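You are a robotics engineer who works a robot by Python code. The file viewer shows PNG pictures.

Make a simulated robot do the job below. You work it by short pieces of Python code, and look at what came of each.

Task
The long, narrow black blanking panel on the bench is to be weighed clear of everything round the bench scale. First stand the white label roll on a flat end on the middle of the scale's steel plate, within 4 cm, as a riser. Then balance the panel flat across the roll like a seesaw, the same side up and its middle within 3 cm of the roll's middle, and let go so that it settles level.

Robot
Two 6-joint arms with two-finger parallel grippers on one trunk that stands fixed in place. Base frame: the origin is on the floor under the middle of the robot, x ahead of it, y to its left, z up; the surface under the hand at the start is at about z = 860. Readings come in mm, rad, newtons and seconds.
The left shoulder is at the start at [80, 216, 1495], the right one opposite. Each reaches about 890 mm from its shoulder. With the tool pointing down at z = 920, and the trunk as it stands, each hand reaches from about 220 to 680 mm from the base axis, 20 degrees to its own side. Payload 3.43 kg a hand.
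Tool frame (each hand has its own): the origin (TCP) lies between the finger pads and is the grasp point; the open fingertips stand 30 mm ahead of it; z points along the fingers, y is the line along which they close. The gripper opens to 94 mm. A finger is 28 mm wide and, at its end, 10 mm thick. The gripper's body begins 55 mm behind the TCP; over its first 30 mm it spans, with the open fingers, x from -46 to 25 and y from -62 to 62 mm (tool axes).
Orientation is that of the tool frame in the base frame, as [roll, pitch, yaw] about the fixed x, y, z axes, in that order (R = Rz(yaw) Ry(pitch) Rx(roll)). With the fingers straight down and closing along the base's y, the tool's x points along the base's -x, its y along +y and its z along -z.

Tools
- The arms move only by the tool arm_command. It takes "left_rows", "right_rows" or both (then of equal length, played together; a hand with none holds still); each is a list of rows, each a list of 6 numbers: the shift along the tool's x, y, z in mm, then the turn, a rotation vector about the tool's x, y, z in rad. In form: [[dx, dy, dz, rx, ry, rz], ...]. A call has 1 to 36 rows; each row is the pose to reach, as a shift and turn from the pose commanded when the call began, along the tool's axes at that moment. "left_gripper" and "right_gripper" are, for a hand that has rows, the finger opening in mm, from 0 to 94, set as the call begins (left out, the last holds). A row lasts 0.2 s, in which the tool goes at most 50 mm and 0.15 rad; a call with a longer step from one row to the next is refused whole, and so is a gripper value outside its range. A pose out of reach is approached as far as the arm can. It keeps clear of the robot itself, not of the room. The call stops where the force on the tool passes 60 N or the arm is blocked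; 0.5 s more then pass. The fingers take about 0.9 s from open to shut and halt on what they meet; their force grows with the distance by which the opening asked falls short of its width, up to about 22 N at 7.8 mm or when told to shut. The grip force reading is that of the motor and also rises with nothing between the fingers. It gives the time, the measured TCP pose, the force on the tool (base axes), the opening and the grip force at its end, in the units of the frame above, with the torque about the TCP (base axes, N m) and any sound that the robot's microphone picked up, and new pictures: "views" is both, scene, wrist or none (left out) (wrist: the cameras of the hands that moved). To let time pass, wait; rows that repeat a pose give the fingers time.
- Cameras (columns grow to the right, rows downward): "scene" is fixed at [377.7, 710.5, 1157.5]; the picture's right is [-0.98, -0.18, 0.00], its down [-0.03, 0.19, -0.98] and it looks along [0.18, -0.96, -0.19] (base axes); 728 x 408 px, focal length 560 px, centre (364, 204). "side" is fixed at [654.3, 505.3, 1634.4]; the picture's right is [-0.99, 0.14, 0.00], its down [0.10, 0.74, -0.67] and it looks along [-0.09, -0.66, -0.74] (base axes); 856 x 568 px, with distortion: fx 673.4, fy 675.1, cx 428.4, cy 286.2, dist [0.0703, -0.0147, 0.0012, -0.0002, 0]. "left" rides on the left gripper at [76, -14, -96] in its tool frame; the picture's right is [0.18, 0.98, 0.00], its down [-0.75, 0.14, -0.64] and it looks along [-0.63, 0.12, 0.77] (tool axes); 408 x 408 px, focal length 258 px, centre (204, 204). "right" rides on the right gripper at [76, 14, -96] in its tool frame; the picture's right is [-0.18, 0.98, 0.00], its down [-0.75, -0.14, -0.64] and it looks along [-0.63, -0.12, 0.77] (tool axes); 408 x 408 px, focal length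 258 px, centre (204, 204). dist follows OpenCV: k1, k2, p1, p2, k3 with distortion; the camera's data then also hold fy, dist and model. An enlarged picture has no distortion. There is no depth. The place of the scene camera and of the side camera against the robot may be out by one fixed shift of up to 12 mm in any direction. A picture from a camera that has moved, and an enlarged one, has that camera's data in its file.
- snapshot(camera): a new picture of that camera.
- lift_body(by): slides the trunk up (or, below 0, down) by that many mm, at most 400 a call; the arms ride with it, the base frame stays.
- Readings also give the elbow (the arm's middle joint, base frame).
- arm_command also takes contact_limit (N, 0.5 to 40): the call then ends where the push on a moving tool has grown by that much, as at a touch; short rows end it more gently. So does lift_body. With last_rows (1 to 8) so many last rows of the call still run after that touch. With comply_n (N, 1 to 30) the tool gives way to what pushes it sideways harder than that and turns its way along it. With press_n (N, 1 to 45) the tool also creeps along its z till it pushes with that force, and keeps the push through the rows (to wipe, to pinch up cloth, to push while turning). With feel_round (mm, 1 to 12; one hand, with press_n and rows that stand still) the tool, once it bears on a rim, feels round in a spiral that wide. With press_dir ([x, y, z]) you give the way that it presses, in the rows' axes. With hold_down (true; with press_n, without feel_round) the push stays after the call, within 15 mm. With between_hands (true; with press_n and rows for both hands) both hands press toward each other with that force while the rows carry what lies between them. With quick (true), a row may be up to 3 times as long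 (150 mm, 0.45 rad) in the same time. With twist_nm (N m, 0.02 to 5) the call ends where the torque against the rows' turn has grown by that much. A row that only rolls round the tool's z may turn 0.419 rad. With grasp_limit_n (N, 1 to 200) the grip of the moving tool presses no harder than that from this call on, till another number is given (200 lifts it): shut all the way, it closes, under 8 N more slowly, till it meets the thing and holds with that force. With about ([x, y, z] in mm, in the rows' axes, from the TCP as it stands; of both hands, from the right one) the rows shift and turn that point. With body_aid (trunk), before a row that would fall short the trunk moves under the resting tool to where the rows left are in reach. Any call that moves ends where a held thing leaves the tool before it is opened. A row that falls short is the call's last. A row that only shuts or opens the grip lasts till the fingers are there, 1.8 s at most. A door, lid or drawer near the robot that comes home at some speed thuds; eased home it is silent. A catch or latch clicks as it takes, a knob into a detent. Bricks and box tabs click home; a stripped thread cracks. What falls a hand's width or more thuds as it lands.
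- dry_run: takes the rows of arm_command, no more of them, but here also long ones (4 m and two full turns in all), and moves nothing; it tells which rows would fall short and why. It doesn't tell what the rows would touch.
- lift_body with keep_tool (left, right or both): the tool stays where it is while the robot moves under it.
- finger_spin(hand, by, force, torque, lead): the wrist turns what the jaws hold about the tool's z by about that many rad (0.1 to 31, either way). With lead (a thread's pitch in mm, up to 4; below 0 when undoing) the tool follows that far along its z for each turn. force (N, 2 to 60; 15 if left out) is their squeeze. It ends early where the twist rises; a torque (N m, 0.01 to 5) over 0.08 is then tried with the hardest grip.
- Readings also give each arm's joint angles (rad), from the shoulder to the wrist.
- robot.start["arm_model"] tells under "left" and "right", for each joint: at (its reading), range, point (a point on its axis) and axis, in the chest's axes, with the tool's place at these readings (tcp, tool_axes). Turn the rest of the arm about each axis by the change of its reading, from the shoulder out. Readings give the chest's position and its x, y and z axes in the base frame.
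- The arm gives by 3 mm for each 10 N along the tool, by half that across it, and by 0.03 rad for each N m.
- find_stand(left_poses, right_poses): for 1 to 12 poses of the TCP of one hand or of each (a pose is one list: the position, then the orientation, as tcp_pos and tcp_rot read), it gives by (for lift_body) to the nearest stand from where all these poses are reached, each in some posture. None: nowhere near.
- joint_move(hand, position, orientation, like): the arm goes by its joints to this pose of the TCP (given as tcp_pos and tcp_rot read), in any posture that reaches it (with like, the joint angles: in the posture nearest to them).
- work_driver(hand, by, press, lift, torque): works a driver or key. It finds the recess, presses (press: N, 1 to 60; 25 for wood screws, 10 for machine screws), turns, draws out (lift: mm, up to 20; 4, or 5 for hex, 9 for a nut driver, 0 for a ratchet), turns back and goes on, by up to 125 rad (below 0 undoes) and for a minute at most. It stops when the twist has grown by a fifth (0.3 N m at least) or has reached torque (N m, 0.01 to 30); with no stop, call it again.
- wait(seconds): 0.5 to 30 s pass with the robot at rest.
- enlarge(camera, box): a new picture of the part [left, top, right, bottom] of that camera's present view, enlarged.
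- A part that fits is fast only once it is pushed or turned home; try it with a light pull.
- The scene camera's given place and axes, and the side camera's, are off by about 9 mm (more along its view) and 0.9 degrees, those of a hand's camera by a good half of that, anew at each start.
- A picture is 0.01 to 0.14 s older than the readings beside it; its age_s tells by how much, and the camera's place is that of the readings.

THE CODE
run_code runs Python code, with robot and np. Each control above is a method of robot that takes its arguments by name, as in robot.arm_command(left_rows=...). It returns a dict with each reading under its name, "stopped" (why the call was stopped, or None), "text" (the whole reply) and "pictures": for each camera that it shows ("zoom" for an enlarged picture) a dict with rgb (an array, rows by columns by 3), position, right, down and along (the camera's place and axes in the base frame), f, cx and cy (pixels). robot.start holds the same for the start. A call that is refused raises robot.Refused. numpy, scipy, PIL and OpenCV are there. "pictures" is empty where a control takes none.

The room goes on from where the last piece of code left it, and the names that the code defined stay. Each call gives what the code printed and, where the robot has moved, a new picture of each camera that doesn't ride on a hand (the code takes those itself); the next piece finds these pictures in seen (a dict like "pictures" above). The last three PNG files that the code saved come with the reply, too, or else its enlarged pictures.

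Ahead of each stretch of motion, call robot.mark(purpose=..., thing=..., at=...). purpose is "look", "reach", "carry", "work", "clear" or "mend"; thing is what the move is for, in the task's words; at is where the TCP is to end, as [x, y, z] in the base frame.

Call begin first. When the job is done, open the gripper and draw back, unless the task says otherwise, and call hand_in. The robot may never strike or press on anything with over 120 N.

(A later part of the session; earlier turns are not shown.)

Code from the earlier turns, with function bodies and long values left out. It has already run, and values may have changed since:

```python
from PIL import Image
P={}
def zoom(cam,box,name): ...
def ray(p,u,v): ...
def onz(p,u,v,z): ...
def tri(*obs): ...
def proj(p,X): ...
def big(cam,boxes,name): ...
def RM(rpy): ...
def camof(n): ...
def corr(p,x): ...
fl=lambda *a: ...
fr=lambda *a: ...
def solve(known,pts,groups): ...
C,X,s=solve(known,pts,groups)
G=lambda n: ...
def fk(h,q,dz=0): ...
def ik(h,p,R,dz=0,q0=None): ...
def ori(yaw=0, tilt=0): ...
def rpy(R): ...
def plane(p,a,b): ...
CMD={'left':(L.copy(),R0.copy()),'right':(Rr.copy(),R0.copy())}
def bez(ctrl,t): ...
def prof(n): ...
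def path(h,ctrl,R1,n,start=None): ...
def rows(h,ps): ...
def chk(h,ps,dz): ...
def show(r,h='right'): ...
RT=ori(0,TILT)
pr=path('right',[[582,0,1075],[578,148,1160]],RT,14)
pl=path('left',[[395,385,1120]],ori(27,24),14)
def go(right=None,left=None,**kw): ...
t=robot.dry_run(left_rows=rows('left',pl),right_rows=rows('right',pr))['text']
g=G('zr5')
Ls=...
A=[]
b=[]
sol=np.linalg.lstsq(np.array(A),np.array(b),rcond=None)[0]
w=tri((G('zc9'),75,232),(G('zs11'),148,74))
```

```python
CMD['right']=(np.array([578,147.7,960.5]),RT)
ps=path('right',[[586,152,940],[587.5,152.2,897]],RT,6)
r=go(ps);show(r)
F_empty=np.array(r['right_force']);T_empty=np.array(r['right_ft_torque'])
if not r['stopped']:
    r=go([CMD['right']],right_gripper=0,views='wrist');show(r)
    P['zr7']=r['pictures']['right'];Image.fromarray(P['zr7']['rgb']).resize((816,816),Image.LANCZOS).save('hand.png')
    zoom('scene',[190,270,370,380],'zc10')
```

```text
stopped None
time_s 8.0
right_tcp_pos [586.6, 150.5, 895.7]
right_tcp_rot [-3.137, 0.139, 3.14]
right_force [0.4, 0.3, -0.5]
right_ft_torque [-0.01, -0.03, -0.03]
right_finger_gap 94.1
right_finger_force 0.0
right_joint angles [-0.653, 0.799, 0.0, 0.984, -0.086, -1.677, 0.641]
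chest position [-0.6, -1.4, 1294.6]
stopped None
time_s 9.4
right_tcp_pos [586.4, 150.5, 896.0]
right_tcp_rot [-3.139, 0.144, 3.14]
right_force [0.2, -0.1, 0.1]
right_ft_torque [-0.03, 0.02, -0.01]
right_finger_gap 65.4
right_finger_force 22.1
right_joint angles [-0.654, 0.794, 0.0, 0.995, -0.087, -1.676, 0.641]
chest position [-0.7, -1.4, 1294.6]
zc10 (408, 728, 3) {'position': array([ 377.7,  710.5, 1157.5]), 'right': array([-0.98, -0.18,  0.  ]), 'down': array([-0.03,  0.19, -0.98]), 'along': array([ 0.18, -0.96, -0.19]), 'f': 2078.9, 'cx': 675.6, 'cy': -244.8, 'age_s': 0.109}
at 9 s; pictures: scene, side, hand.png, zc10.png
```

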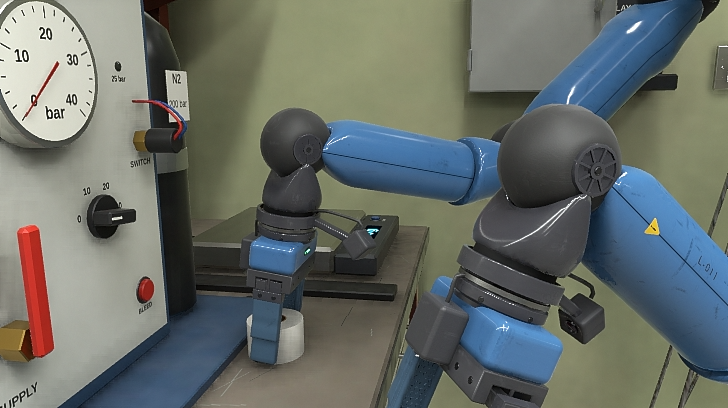

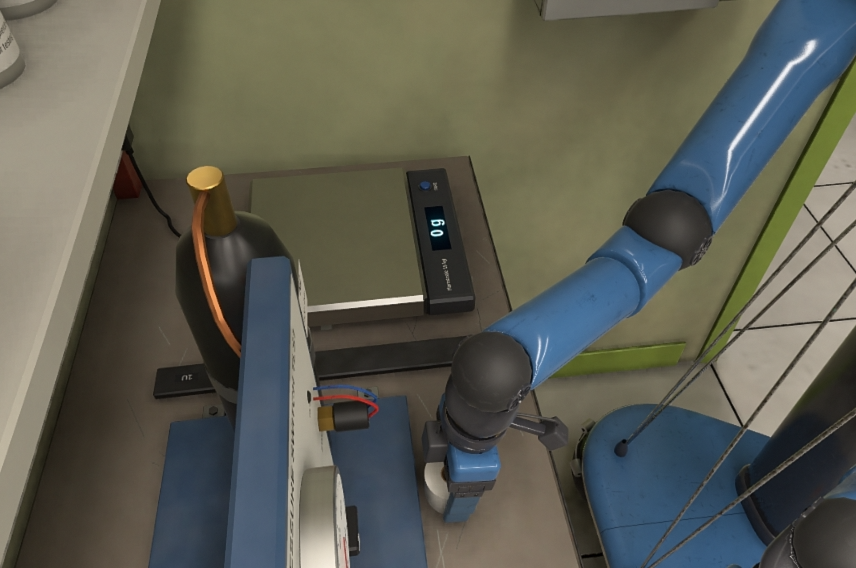

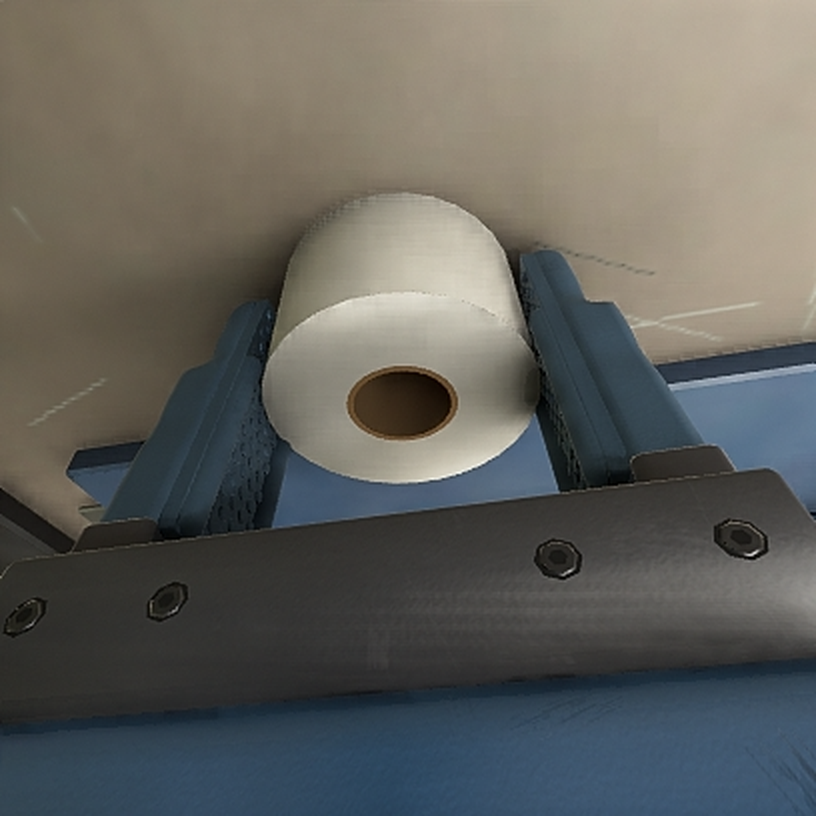

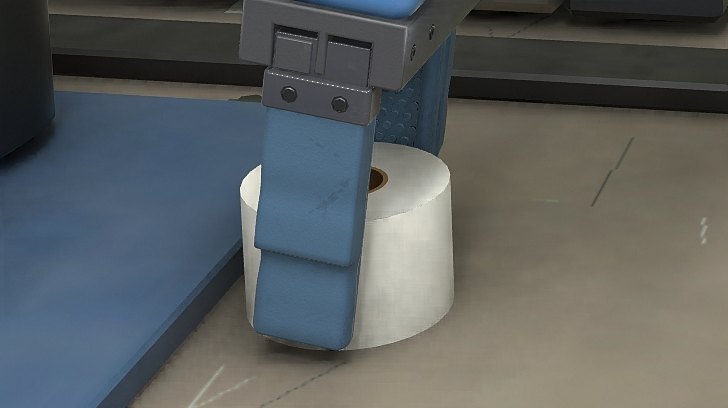

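```python
ps=path('right',[[586,152,985],[600,80,975],[665,-100,975],[712,-255,1000],[713.3,-259.2,952]],RT,17)
chk('right',ps,-200.5)
t=robot.dry_run(right_rows=rows('right',ps))['text'];print(t)
if t.startswith('every'):
    robot.mark(purpose='carry',thing='white label roll',at=[713.3,-259.2,945])
    r=go(ps);show(r)
    if not r['stopped']:
        p0=CMD['right'][0]
        r=go([(p0-[0,0,d],RT) for d in (2.5,4.5,6,7,8)],contact_limit=3,views='wrist');show(r)
        P['zr8']=r['pictures']['right'];Image.fromarray(P['zr8']['rgb']).resize((816,816),Image.LANCZOS).save('hand.png')
        zoom('scene',[220,160,400,270],'zc11');zoom('side',[240,140,480,330],'zs12')
```

```text
[587. 152. 903.] [-0.66  0.8   0.    1.   -0.09 -1.69  0.64] 0.0 elbow [ 307.  -42. 1069.]
[588. 150. 916.] [-0.65  0.8   0.    1.04 -0.09 -1.73  0.64] 0.0 elbow [ 308.  -42. 1070.]
[589. 142. 936.] [-0.64  0.8   0.    1.1  -0.09 -1.79  0.62] 0.0 elbow [ 310.  -45. 1070.]
[594. 121. 954.] [-0.61  0.79  0.    1.18 -0.08 -1.86  0.58] 0.0 elbow [ 314.  -54. 1067.]
[604.  88. 965.] [-0.55  0.77  0.    1.26 -0.08 -1.91  0.52] 0.0 elbow [ 319.  -70. 1061.]
[615.  52. 971.] [-0.49  0.75  0.    1.31 -0.07 -1.94  0.46] 0.0 elbow [ 324.  -87. 1056.]
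[626.  15. 975.] [-0.42  0.74  0.    1.35 -0.06 -1.96  0.39] 0.0 elbow [ 329. -105. 1053.]
[637. -21. 977.] [-0.35  0.74  0.    1.37 -0.05 -1.97  0.33] 0.0 elbow [ 334. -123. 1051.]
[649. -58. 979.] [-0.29  0.74  0.    1.37 -0.04 -1.97  0.27] 0.0 elbow [ 340. -140. 1051.]
[661. -95. 980.] [-0.22  0.74  0.    1.36 -0.03 -1.97  0.2 ] 0.0 elbow [ 347. -158. 1053.]
[ 673. -131.  980.] [-0.15  0.76  0.    1.33 -0.02 -1.95  0.14] 0.0 elbow [ 354. -175. 1057.]
[ 684. -168.  980.] [-0.08  0.78  0.    1.29 -0.01 -1.93  0.08] 0.0 elbow [ 361. -193. 1063.]
[ 695. -202.  978.] [-0.02  0.8   0.    1.24 -0.   -1.9   0.02] 0.0 elbow [ 367. -209. 1070.]
[ 704. -229.  974.] [ 0.02  0.83  0.    1.18  0.   -1.87 -0.02] 0.0 elbow [ 372. -223. 1076.]
[ 710. -248.  967.] [ 0.05  0.84  0.    1.13  0.01 -1.83 -0.05] 0.0 elbow [ 375. -232. 1081.]
[ 713. -258.  958.] [ 0.07  0.84  0.    1.09  0.01 -1.8  -0.07] 0.0 elbow [ 375. -236. 1082.]
[ 713. -259.  952.] [ 0.07  0.84  0.    1.08  0.01 -1.78 -0.07] 0.0 elbow [ 375. -237. 1081.]
every row is in reach
stopped None
time_s 13.2
right_tcp_pos [713.3, -259.8, 951.0]
right_tcp_rot [-3.139, 0.144, 3.14]
right_force [0.6, -0.2, -0.1]
right_ft_torque [0.01, 0.0, -0.02]
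right_finger_gap 65.4
right_finger_force 22.0
right_joint angles [0.073, 0.84, 0.0, 1.082, 0.01, -1.778, -0.072]
chest position [-0.3, -1.5, 1294.6]
stopped stopped in row 5 (right hand): the force on the tool changed by as much as was asked; the commanded pose now lies on the row's line, as far along as the tool got
time_s 14.7
right_tcp_pos [712.9, -260.6, 947.0]
right_tcp_rot [-3.139, 0.142, 3.14]
right_force [0.3, 0.2, -1.7]
right_ft_torque [0.02, 0.01, -0.01]
right_finger_gap 65.4
right_finger_force 22.7
right_joint angles [0.073, 0.838, 0.0, 1.07, 0.01, -1.766, -0.072]
chest position [-0.3, -1.5, 1294.5]
zc11 (408, 728, 3) {'position': array([ 377.7,  710.5, 1157.5]), 'right': array([-0.98, -0.18,  0.  ]), 'down': array([-0.03,  0.19, -0.98]), 'along': array([ 0.18, -0.96, -0.19]), 'f': 2078.9, 'cx': 564.3, 'cy': 163.2, 'age_s': 0.065}
zs12 (569, 856, 3) {'position': array([ 654.3,  505.3, 1634.4]), 'right': array([-0.99,  0.14,  0.  ]), 'down': array([ 0.1 ,  0.74, -0.67]), 'along': array([-0.09, -0.66, -0.74]), 'f': 2025.1, 'cx': 632.0, 'cy': 437.2, 'age_s': 0.106}
at 15 s; pictures: scene, side, hand.png, zc11.png, zs12.png
```

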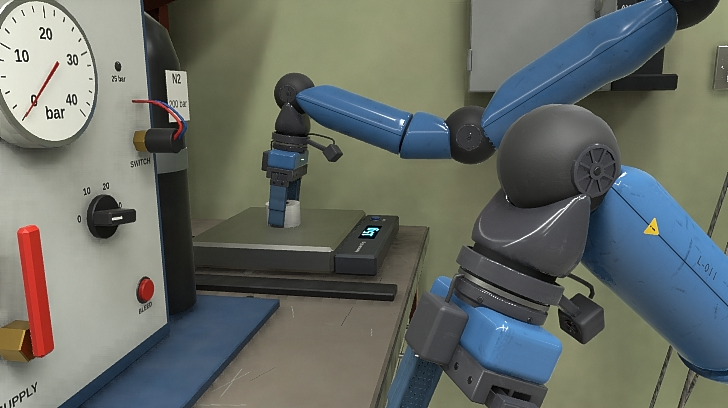

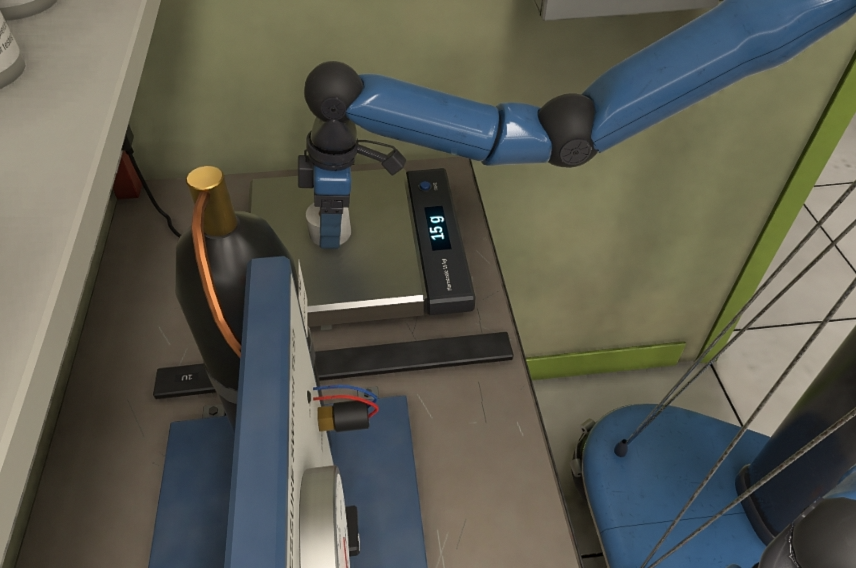

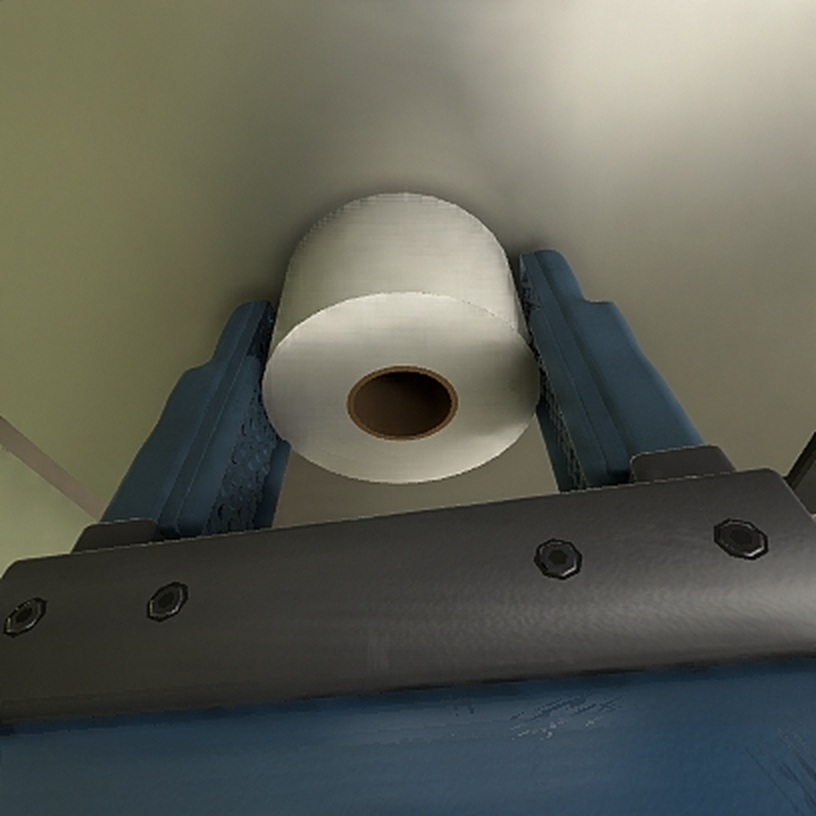

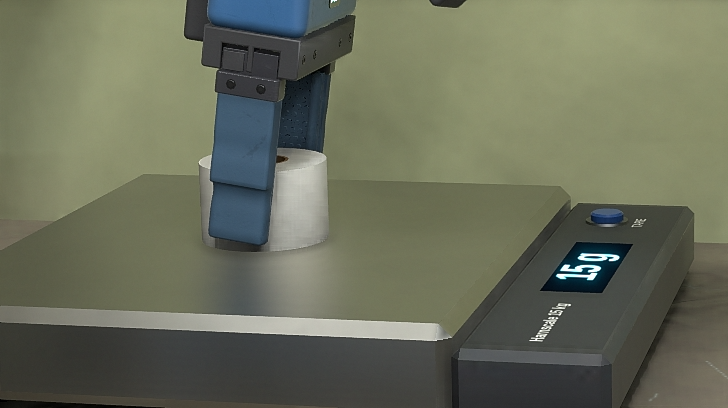

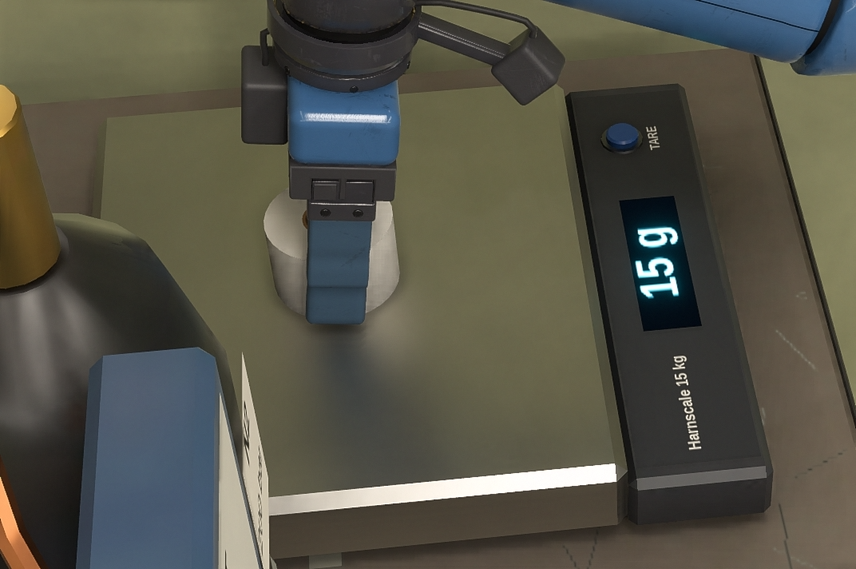

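```python
CMD['right']=(np.array([713.3,-259.5,946.5]),RT)
ps=path('right',[[712,-259.5,1005],[712,-259.5,1015],[712,-250,1020],[713,-60,1015],[713.5,-44.3,945]],RT,12)
print(np.array([p for p,_ in ps]).round())
t=robot.dry_run(right_rows=rows('right',ps))['text'];print(t)
if t.startswith('every'):
    robot.mark(purpose='clear',thing='white label roll',at=[713.3,-259.5,946.5])
    r=go([CMD['right']],right_gripper=86);show(r)
    robot.mark(purpose='reach',thing='black blanking panel',at=[713.5,-44.3,894])
    r=go(ps,views='wrist');show(r)
    P['zr9']=r['pictures']['right'];Image.fromarray(P['zr9']['rgb']).resize((816,816),Image.LANCZOS).save('hand.png')
    zoom('scene',[170,180,400,310],'zc12');zoom('side',[240,160,520,400],'zs13')
```

```text
[[ 713. -259.  953.]
 [ 713. -259.  968.]
 [ 712. -256.  993.]
 [ 712. -231. 1009.]
 [ 712. -199. 1011.]
 [ 713. -166. 1007.]
 [ 713. -134. 1001.]
 [ 713. -103.  992.]
 [ 713.  -74.  979.]
 [ 713.  -55.  964.]
 [ 713.  -46.  951.]
 [ 714.  -44.  945.]]
every row is in reach
stopped None
time_s 15.4
right_tcp_pos [713.0, -261.4, 946.9]
right_tcp_rot [-3.139, 0.142, 3.14]
right_force [-0.4, -0.7, 0.8]
right_ft_torque [0.01, 0.03, -0.02]
right_finger_gap 86.1
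right_finger_force 0.0
right_joint angles [0.075, 0.834, 0.0, 1.073, 0.01, -1.768, -0.072]
chest position [-0.5, -1.5, 1294.6]
stopped None
time_s 18.1
right_tcp_pos [712.8, -44.8, 945.6]
right_tcp_rot [-3.137, 0.142, 3.14]
right_force [-0.6, -0.3, 1.0]
right_ft_torque [0.01, 0.0, -0.03]
right_finger_gap 86.1
right_finger_force 0.0
right_joint angles [-0.276, 0.923, 0.0, 0.899, -0.04, -1.686, 0.269]
chest position [-0.4, -1.4, 1294.5]
zc12 (408, 728, 3) {'position': array([ 377.7,  710.5, 1157.5]), 'right': array([-0.98, -0.18,  0.  ]), 'down': array([-0.03,  0.19, -0.98]), 'along': array([ 0.18, -0.96, -0.19]), 'f': 1759.1, 'cx': 611.9, 'cy': 75.3, 'age_s': 0.108}
zs13 (569, 856, 3) {'position': array([ 654.3,  505.3, 1634.4]), 'right': array([-0.99,  0.14,  0.  ]), 'down': array([ 0.1 ,  0.74, -0.67]), 'along': array([-0.09, -0.66, -0.74]), 'f': 1603.2, 'cx': 542.0, 'cy': 299.0, 'age_s': 0.082}
at 18 s; pictures: scene, side, hand.png, zc12.png, zs13.png
```

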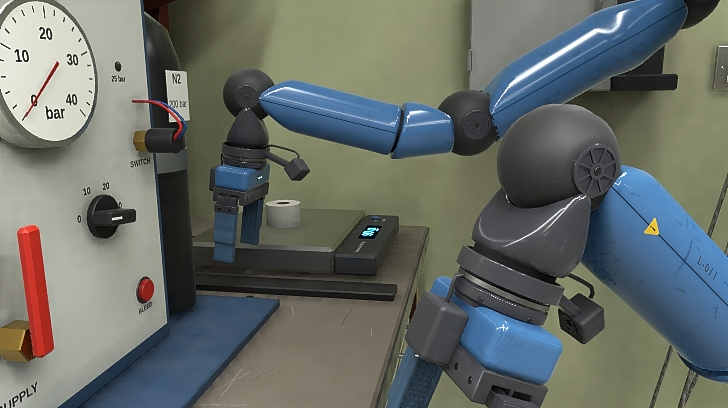

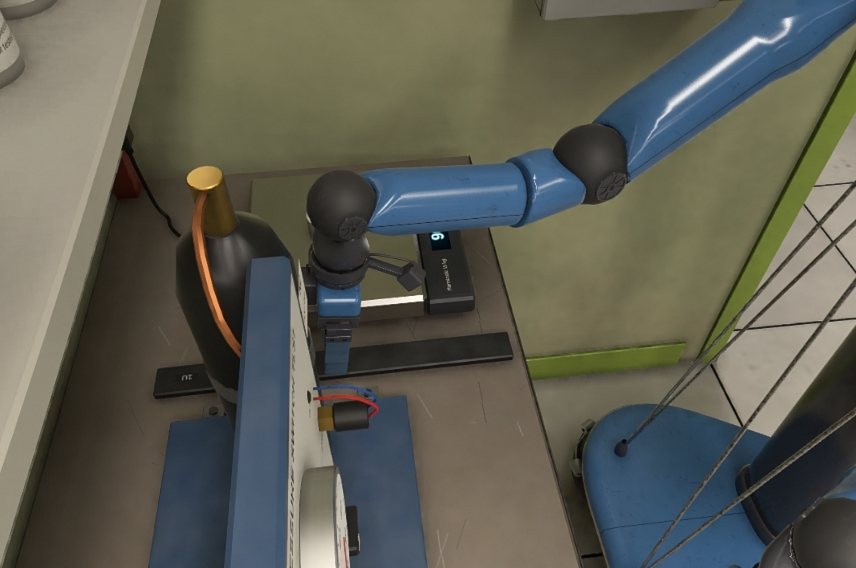

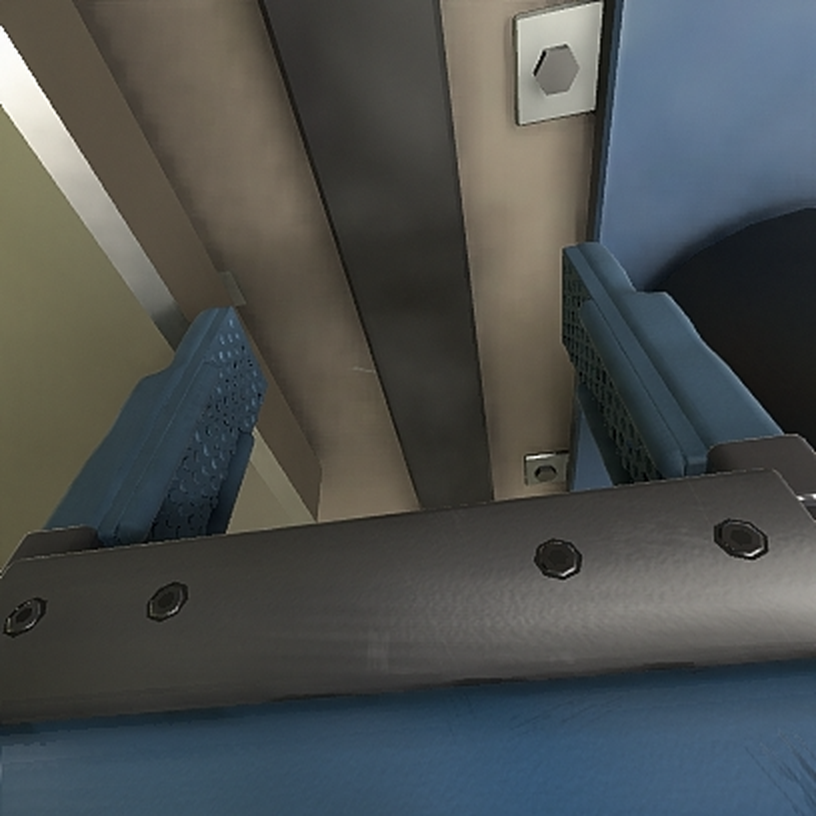

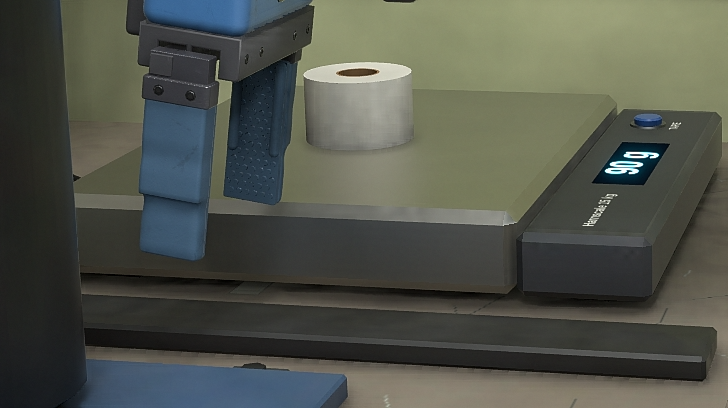

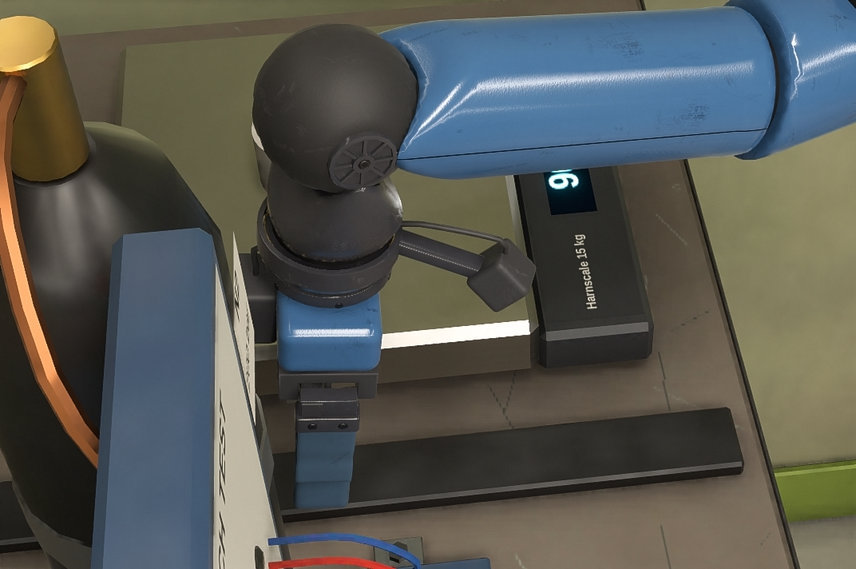

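```python
def ony(p,u,v,y):
    o,d=ray(p,u,v); return o+d*(y-o[1])/d[1]
g=G('zr9')
for uv in [(259,0),(419,505),(441,0),(494,498)]:print(onz(g,uv[0]/2,uv[1]/2,869.7))
print('tip now',ony(G('zc12'),140,251,-44.5+50),ony(G('zc12'),201,262,-44.5+50), 'model',CMD['right'][0]+RT@[-14,50,30],CMD['right'][0]+RT@[14,50,30])
print('tip tri',tri((G('zc12'),170,256.5),(G('zs13'),322,505)))
print('tip at roll grasp',ony(G('zc10'),253,333,151.5+40),ony(G('zc10'),349,352,151.5+40))
print('tip at plate',ony(G('zc11'),208,237,-260+40),ony(G('zc11'),265,246,-260+40))
print('roll top', ony(G('zc12'),358,72.5,-260), onz(G('zc12'),358,72.5,948.2))
print('roll in hand',onz(G('zr8'),402/2,403/2,949.5))
print('roll side',onz(G('zs12'),263,218,948.2),onz(G('zs12'),393,215,948.2))
```

```text
[649.69 -65.78 869.7 ]
[884.83 -66.08 869.7 ]
[657.85 -22.51 869.7 ]
[886.91 -23.15 869.7 ]
tip now [731.76   5.5  918.25] [702.55   5.5  914.45] model [731.54   5.7  917.24] [703.81   5.7  913.34]
tip tri (array([717.2,   6.1, 916.5]), [np.float64(0.2), np.float64(0.2)])
tip at roll grasp [605.62 191.5  868.22] [576.4  191.5  864.69]
tip at plate [ 732.29 -220.    917.65] [ 703.31 -220.    914.14]
roll top [ 715.69 -260.    948.62] [ 716.39 -262.04  948.2 ]
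roll in hand [ 714.03 -258.39  949.5 ]
roll side [ 749.33 -265.02  948.2 ] [ 684.92 -258.8   948.2 ]
at 18 s; pictures: none, as the robot has not moved
```

```python
ps=path('right',[[714.8,-44.2,892.8]],RT,6)
r=go(ps,right_gripper=66);show(r)
F_empty=np.array(r['right_force']);T_empty=np.array(r['right_ft_torque'])
zoom('scene',[180,240,300,310],'zc13')
if not r['stopped'] and r['right_force'][2]<3 and abs(r['right_tcp_pos'][2]-892.8)<2:
    r=go([CMD['right']],right_gripper=0,views='wrist');show(r)
    P['zr10']=r['pictures']['right'];Image.fromarray(P['zr10']['rgb']).resize((816,816),Image.LANCZOS).save('hand.png')
    zoom('scene',[180,240,300,310],'zc14')
```

```text
stopped None
time_s 19.6
right_tcp_pos [715.5, -45.4, 893.6]
right_tcp_rot [-3.137, 0.142, 3.14]
right_force [-0.3, 0.0, -0.8]
right_ft_torque [0.0, 0.0, 0.01]
right_finger_gap 66.2
right_finger_force 0.1
right_joint angles [-0.274, 0.915, 0.0, 0.752, -0.04, -1.529, 0.274]
chest position [-0.4, -1.4, 1294.5]
zc13 (408, 728, 3) {'position': array([ 377.7,  710.5, 1157.5]), 'right': array([-0.98, -0.18,  0.  ]), 'down': array([-0.03,  0.19, -0.98]), 'along': array([ 0.18, -0.96, -0.19]), 'f': 3266.8, 'cx': 1086.7, 'cy': -209.8, 'age_s': 0.08}
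stopped None
time_s 20.9
right_tcp_pos [715.3, -45.4, 894.1]
right_tcp_rot [-3.139, 0.142, 3.14]
right_force [-0.6, -0.8, 0.5]
right_ft_torque [0.01, -0.21, -0.03]
right_finger_gap 43.3
right_finger_force 22.2
right_joint angles [-0.274, 0.915, 0.0, 0.754, -0.038, -1.531, 0.274]
chest position [-0.7, -1.4, 1294.6]
zc14 (408, 728, 3) {'position': array([ 377.7,  710.5, 1157.5]), 'right': array([-0.98, -0.18,  0.  ]), 'down': array([-0.03,  0.19, -0.98]), 'along': array([ 0.18, -0.96, -0.19]), 'f': 3266.8, 'cx': 1086.7, 'cy': -209.8, 'age_s': 0.051}
at 21 s; pictures: scene, side, zc13.png, hand.png, zc14.png
```

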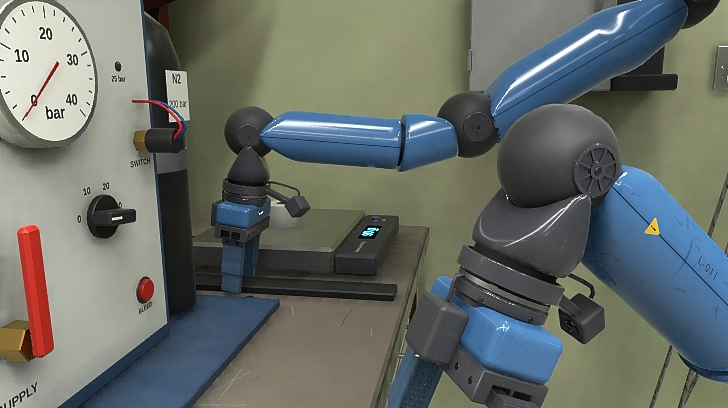

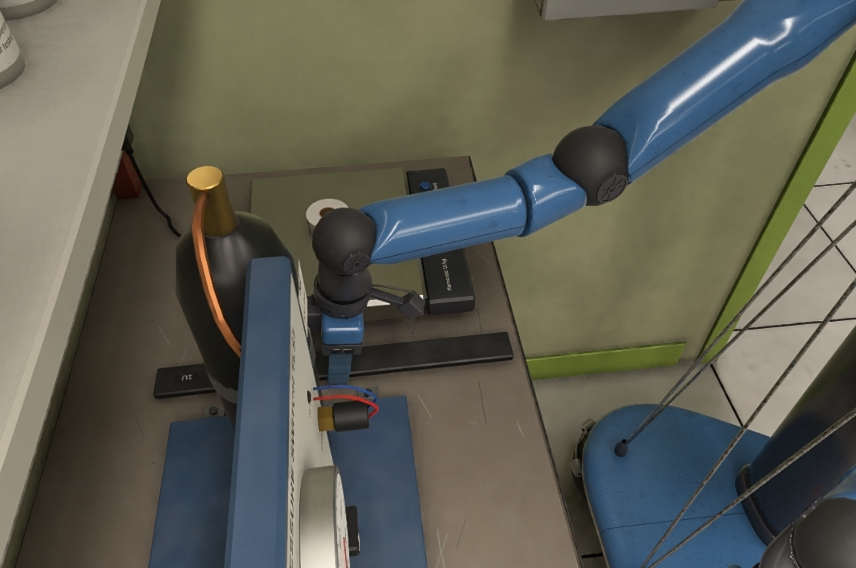

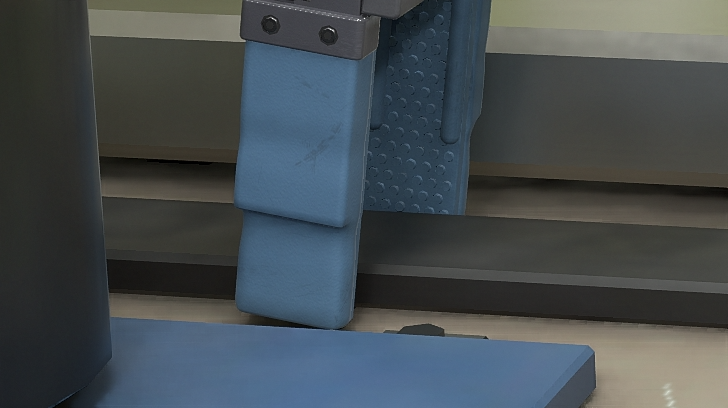

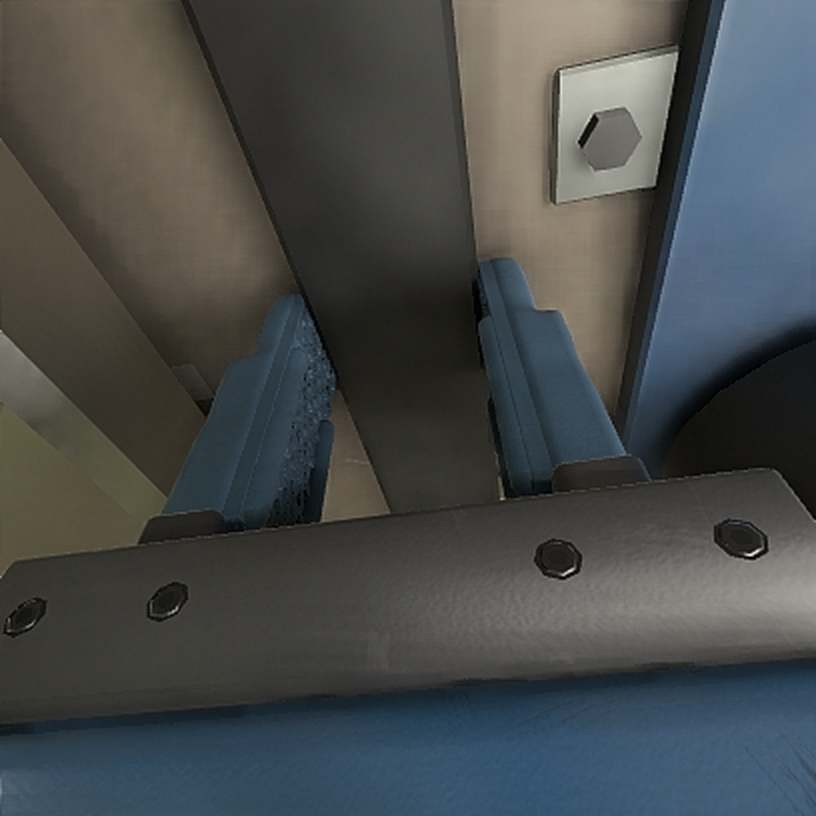

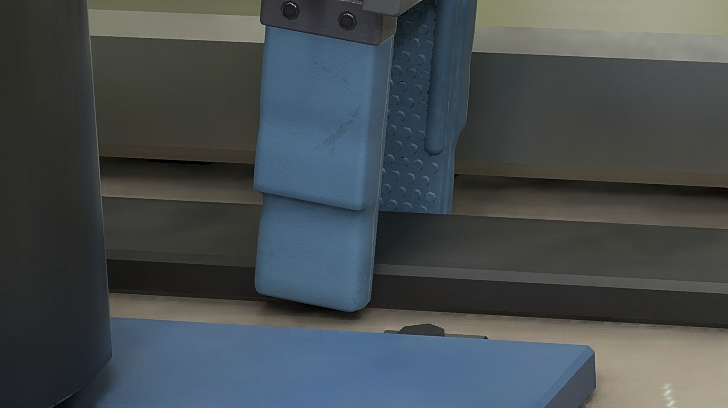

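```python
zoom('side',[280,180,376,244],'zs14')
robot.mark(purpose='carry',thing='black blanking panel',at=[713.5,-260,981])
ps=path('right',[[714.8,-44.2,945]],RT,7)
r=go(ps,views='wrist');show(r)
P['zr11']=r['pictures']['right'];Image.fromarray(P['zr11']['rgb']).resize((816,816),Image.LANCZOS).save('hand.png')
zoom('scene',[170,180,420,320],'zc15')
```

```text
zs14 (569, 856, 3) {'position': array([ 654.3,  505.3, 1634.4]), 'right': array([-0.99,  0.14,  0.  ]), 'down': array([ 0.1 ,  0.74, -0.67]), 'along': array([-0.09, -0.66, -0.74]), 'f': 6006.7, 'cx': 1320.6, 'cy': 942.9, 'age_s': 0.092}
stopped stopped in row 7 (right hand): the held thing left the tool; the commanded pose is now the measured one
time_s 22.8
right_tcp_pos [715.2, -44.8, 944.7]
right_tcp_rot [-3.137, 0.142, 3.14]
right_force [0.0, -0.2, -0.2]
right_ft_torque [-0.01, 0.0, 0.02]
right_finger_gap 33.7
right_finger_force 0.1
right_joint angles [-0.274, 0.929, 0.0, 0.887, -0.04, -1.677, 0.269]
chest position [-0.5, -1.4, 1294.5]
zc15 (408, 728, 3) {'position': array([ 377.7,  710.5, 1157.5]), 'right': array([-0.98, -0.18,  0.  ]), 'down': array([-0.03,  0.19, -0.98]), 'along': array([ 0.18, -0.96, -0.19]), 'f': 1632.1, 'cx': 564.9, 'cy': 70.0, 'age_s': 0.076}
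at 23 s; pictures: scene, side, zs14.png, hand.png, zc15.png
```

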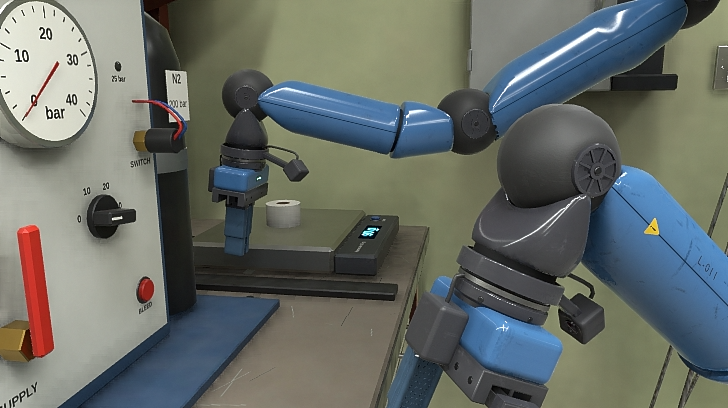

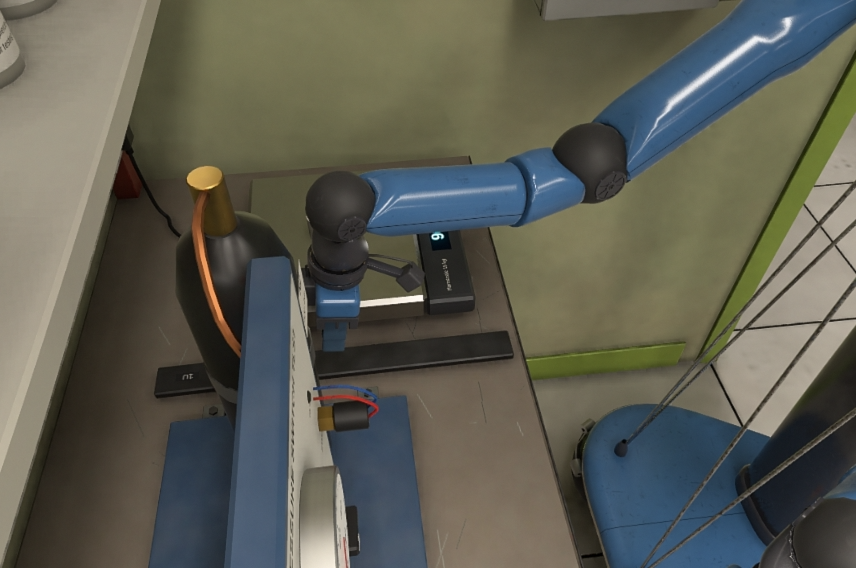

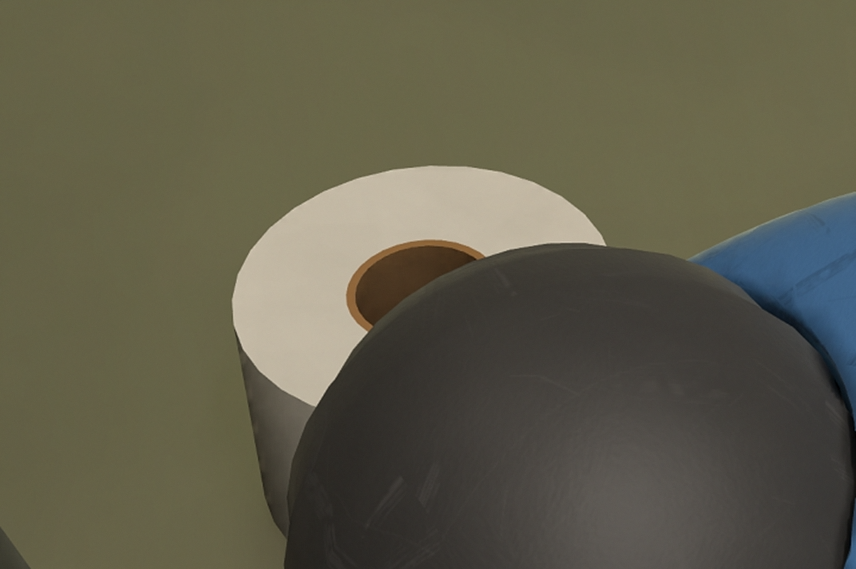

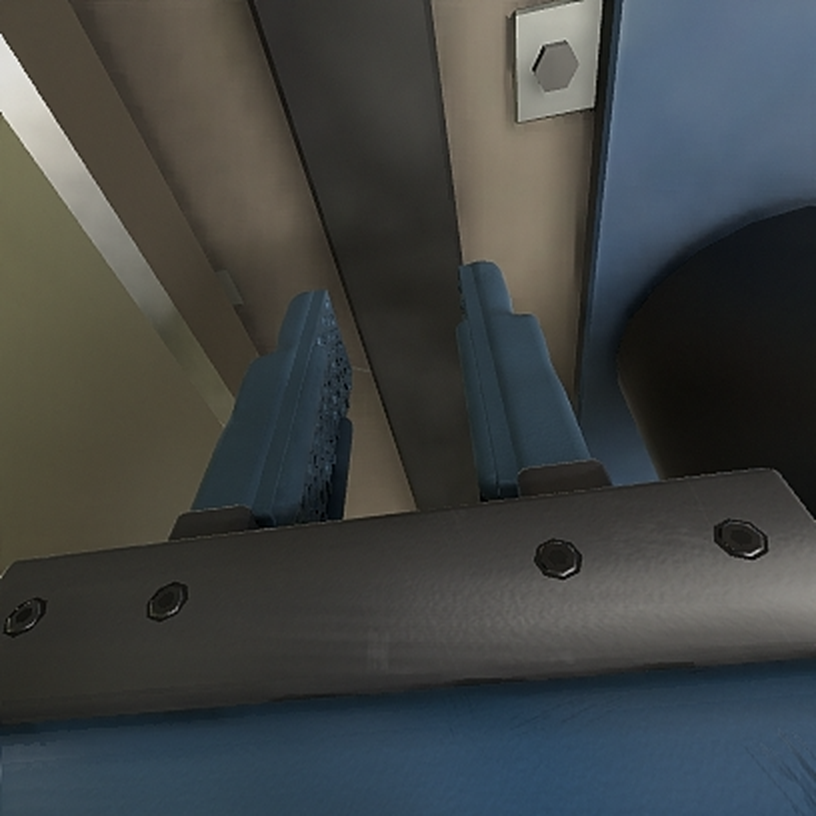

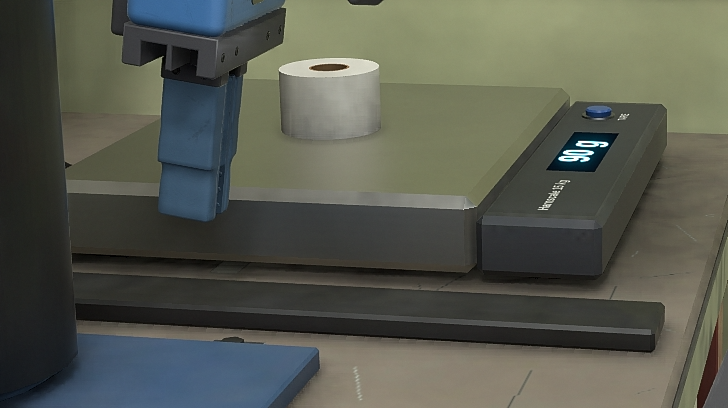

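```python
print(r['text'])
print('tip at grip',ony(G('zc14'),255,293,-45+27),ony(G('zc14'),362,313,-45+27))
print('panel side at grip',[ony(G('zc14'),420,v,-22.5) for v in (267,278,303,310)])
print('roll',[onz(G('zs14'),u,v,948.5) for u,v in [(233,300),(430,166),(346,295),(428,240)]])
zoom('side',[440,310,540,376],'zs15')
zoom('side',[140,350,240,416],'zs16')
p=zoom('scene',[340,265,420,310],'zc16')
Image.fromarray((255*(p['rgb']/255.)**.5).astype('uint8')).resize((1456,816),Image.LANCZOS).save('zc16.png')
```

```text
time_s: 22.8
left_tcp_pos: [393.7, 384.9, 919.6]
left_tcp_rot: [-3.139, 0.412, -2.666]
left_force: [-0.6, -0.3, 0.3]
left_ft_torque: [-0.01, 0.01, -0.01]
left_finger_gap: 94.1
left_finger_force: 0.1
left_joint angles: [0.499, -0.079, 0.0, 2.349, 0.012, -1.859, -0.019]
left_elbow: [86.8, 219.8, 931.5]
right_tcp_pos: [715.2, -44.8, 944.7]
right_tcp_rot: [-3.137, 0.142, 3.14]
right_force: [0.0, -0.2, -0.2]
right_ft_torque: [-0.01, 0.0, 0.02]
right_finger_gap: 33.7
right_finger_force: 0.1
right_joint angles: [-0.274, 0.929, 0.0, 0.887, -0.04, -1.677, 0.269]
right_elbow: [380.8, -127.0, 1106.2]
right joints allow a turn about the tool's z of: [2.618, -3.142]
trunk travel left (down, up): [-627.0, 213.0]
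chest position: [-0.5, -1.4, 1294.5]
chest axes: [[1.0, 0.0, -0.0003], [0.0, 1.0, -0.0001], [0.0003, 0.0001, 1.0]]
stopped in row 7 (right hand): the held thing left the tool; the commanded pose is now the measured one
tip at grip [734.2  -18.   864.09] [705.49 -18.   860.4 ]
panel side at grip [array([691.15, -22.5 , 871.87]), array([691.3 , -22.5 , 868.93]), array([691.65, -22.5 , 862.22]), array([691.75, -22.5 , 860.34])]
roll [array([ 748.15, -262.72,  948.5 ]), array([ 714.35, -292.43,  948.5 ]), array([ 729.31, -261.49,  948.5 ]), array([ 715.24, -273.51,  948.5 ])]
zs15 (569, 856, 3) {'position': array([ 654.3,  505.3, 1634.4]), 'right': array([-0.99,  0.14,  0.  ]), 'down': array([ 0.1 ,  0.74, -0.67]), 'along': array([-0.09, -0.66, -0.74]), 'f': 5775.6, 'cx': -99.6, 'cy': -200.8, 'age_s': 0.116}
zs16 (569, 856, 3) {'position': array([ 654.3,  505.3, 1634.4]), 'right': array([-0.99,  0.14,  0.  ]), 'down': array([ 0.1 ,  0.74, -0.67]), 'along': array([-0.09, -0.66, -0.74]), 'f': 5838.2, 'cx': 2471.5, 'cy': -543.6, 'age_s': 0.116}
zc16 (408, 728, 3) {'position': array([ 377.7,  710.5, 1157.5]), 'right': array([-0.98, -0.18,  0.  ]), 'down': array([-0.03,  0.19, -0.98]), 'along': array([ 0.18, -0.96, -0.19]), 'f': 5081.7, 'cx': 218.9, 'cy': -553.1, 'age_s': 0.076}
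at 23 s; pictures: zs15.png, zs16.png, zc16.png
```

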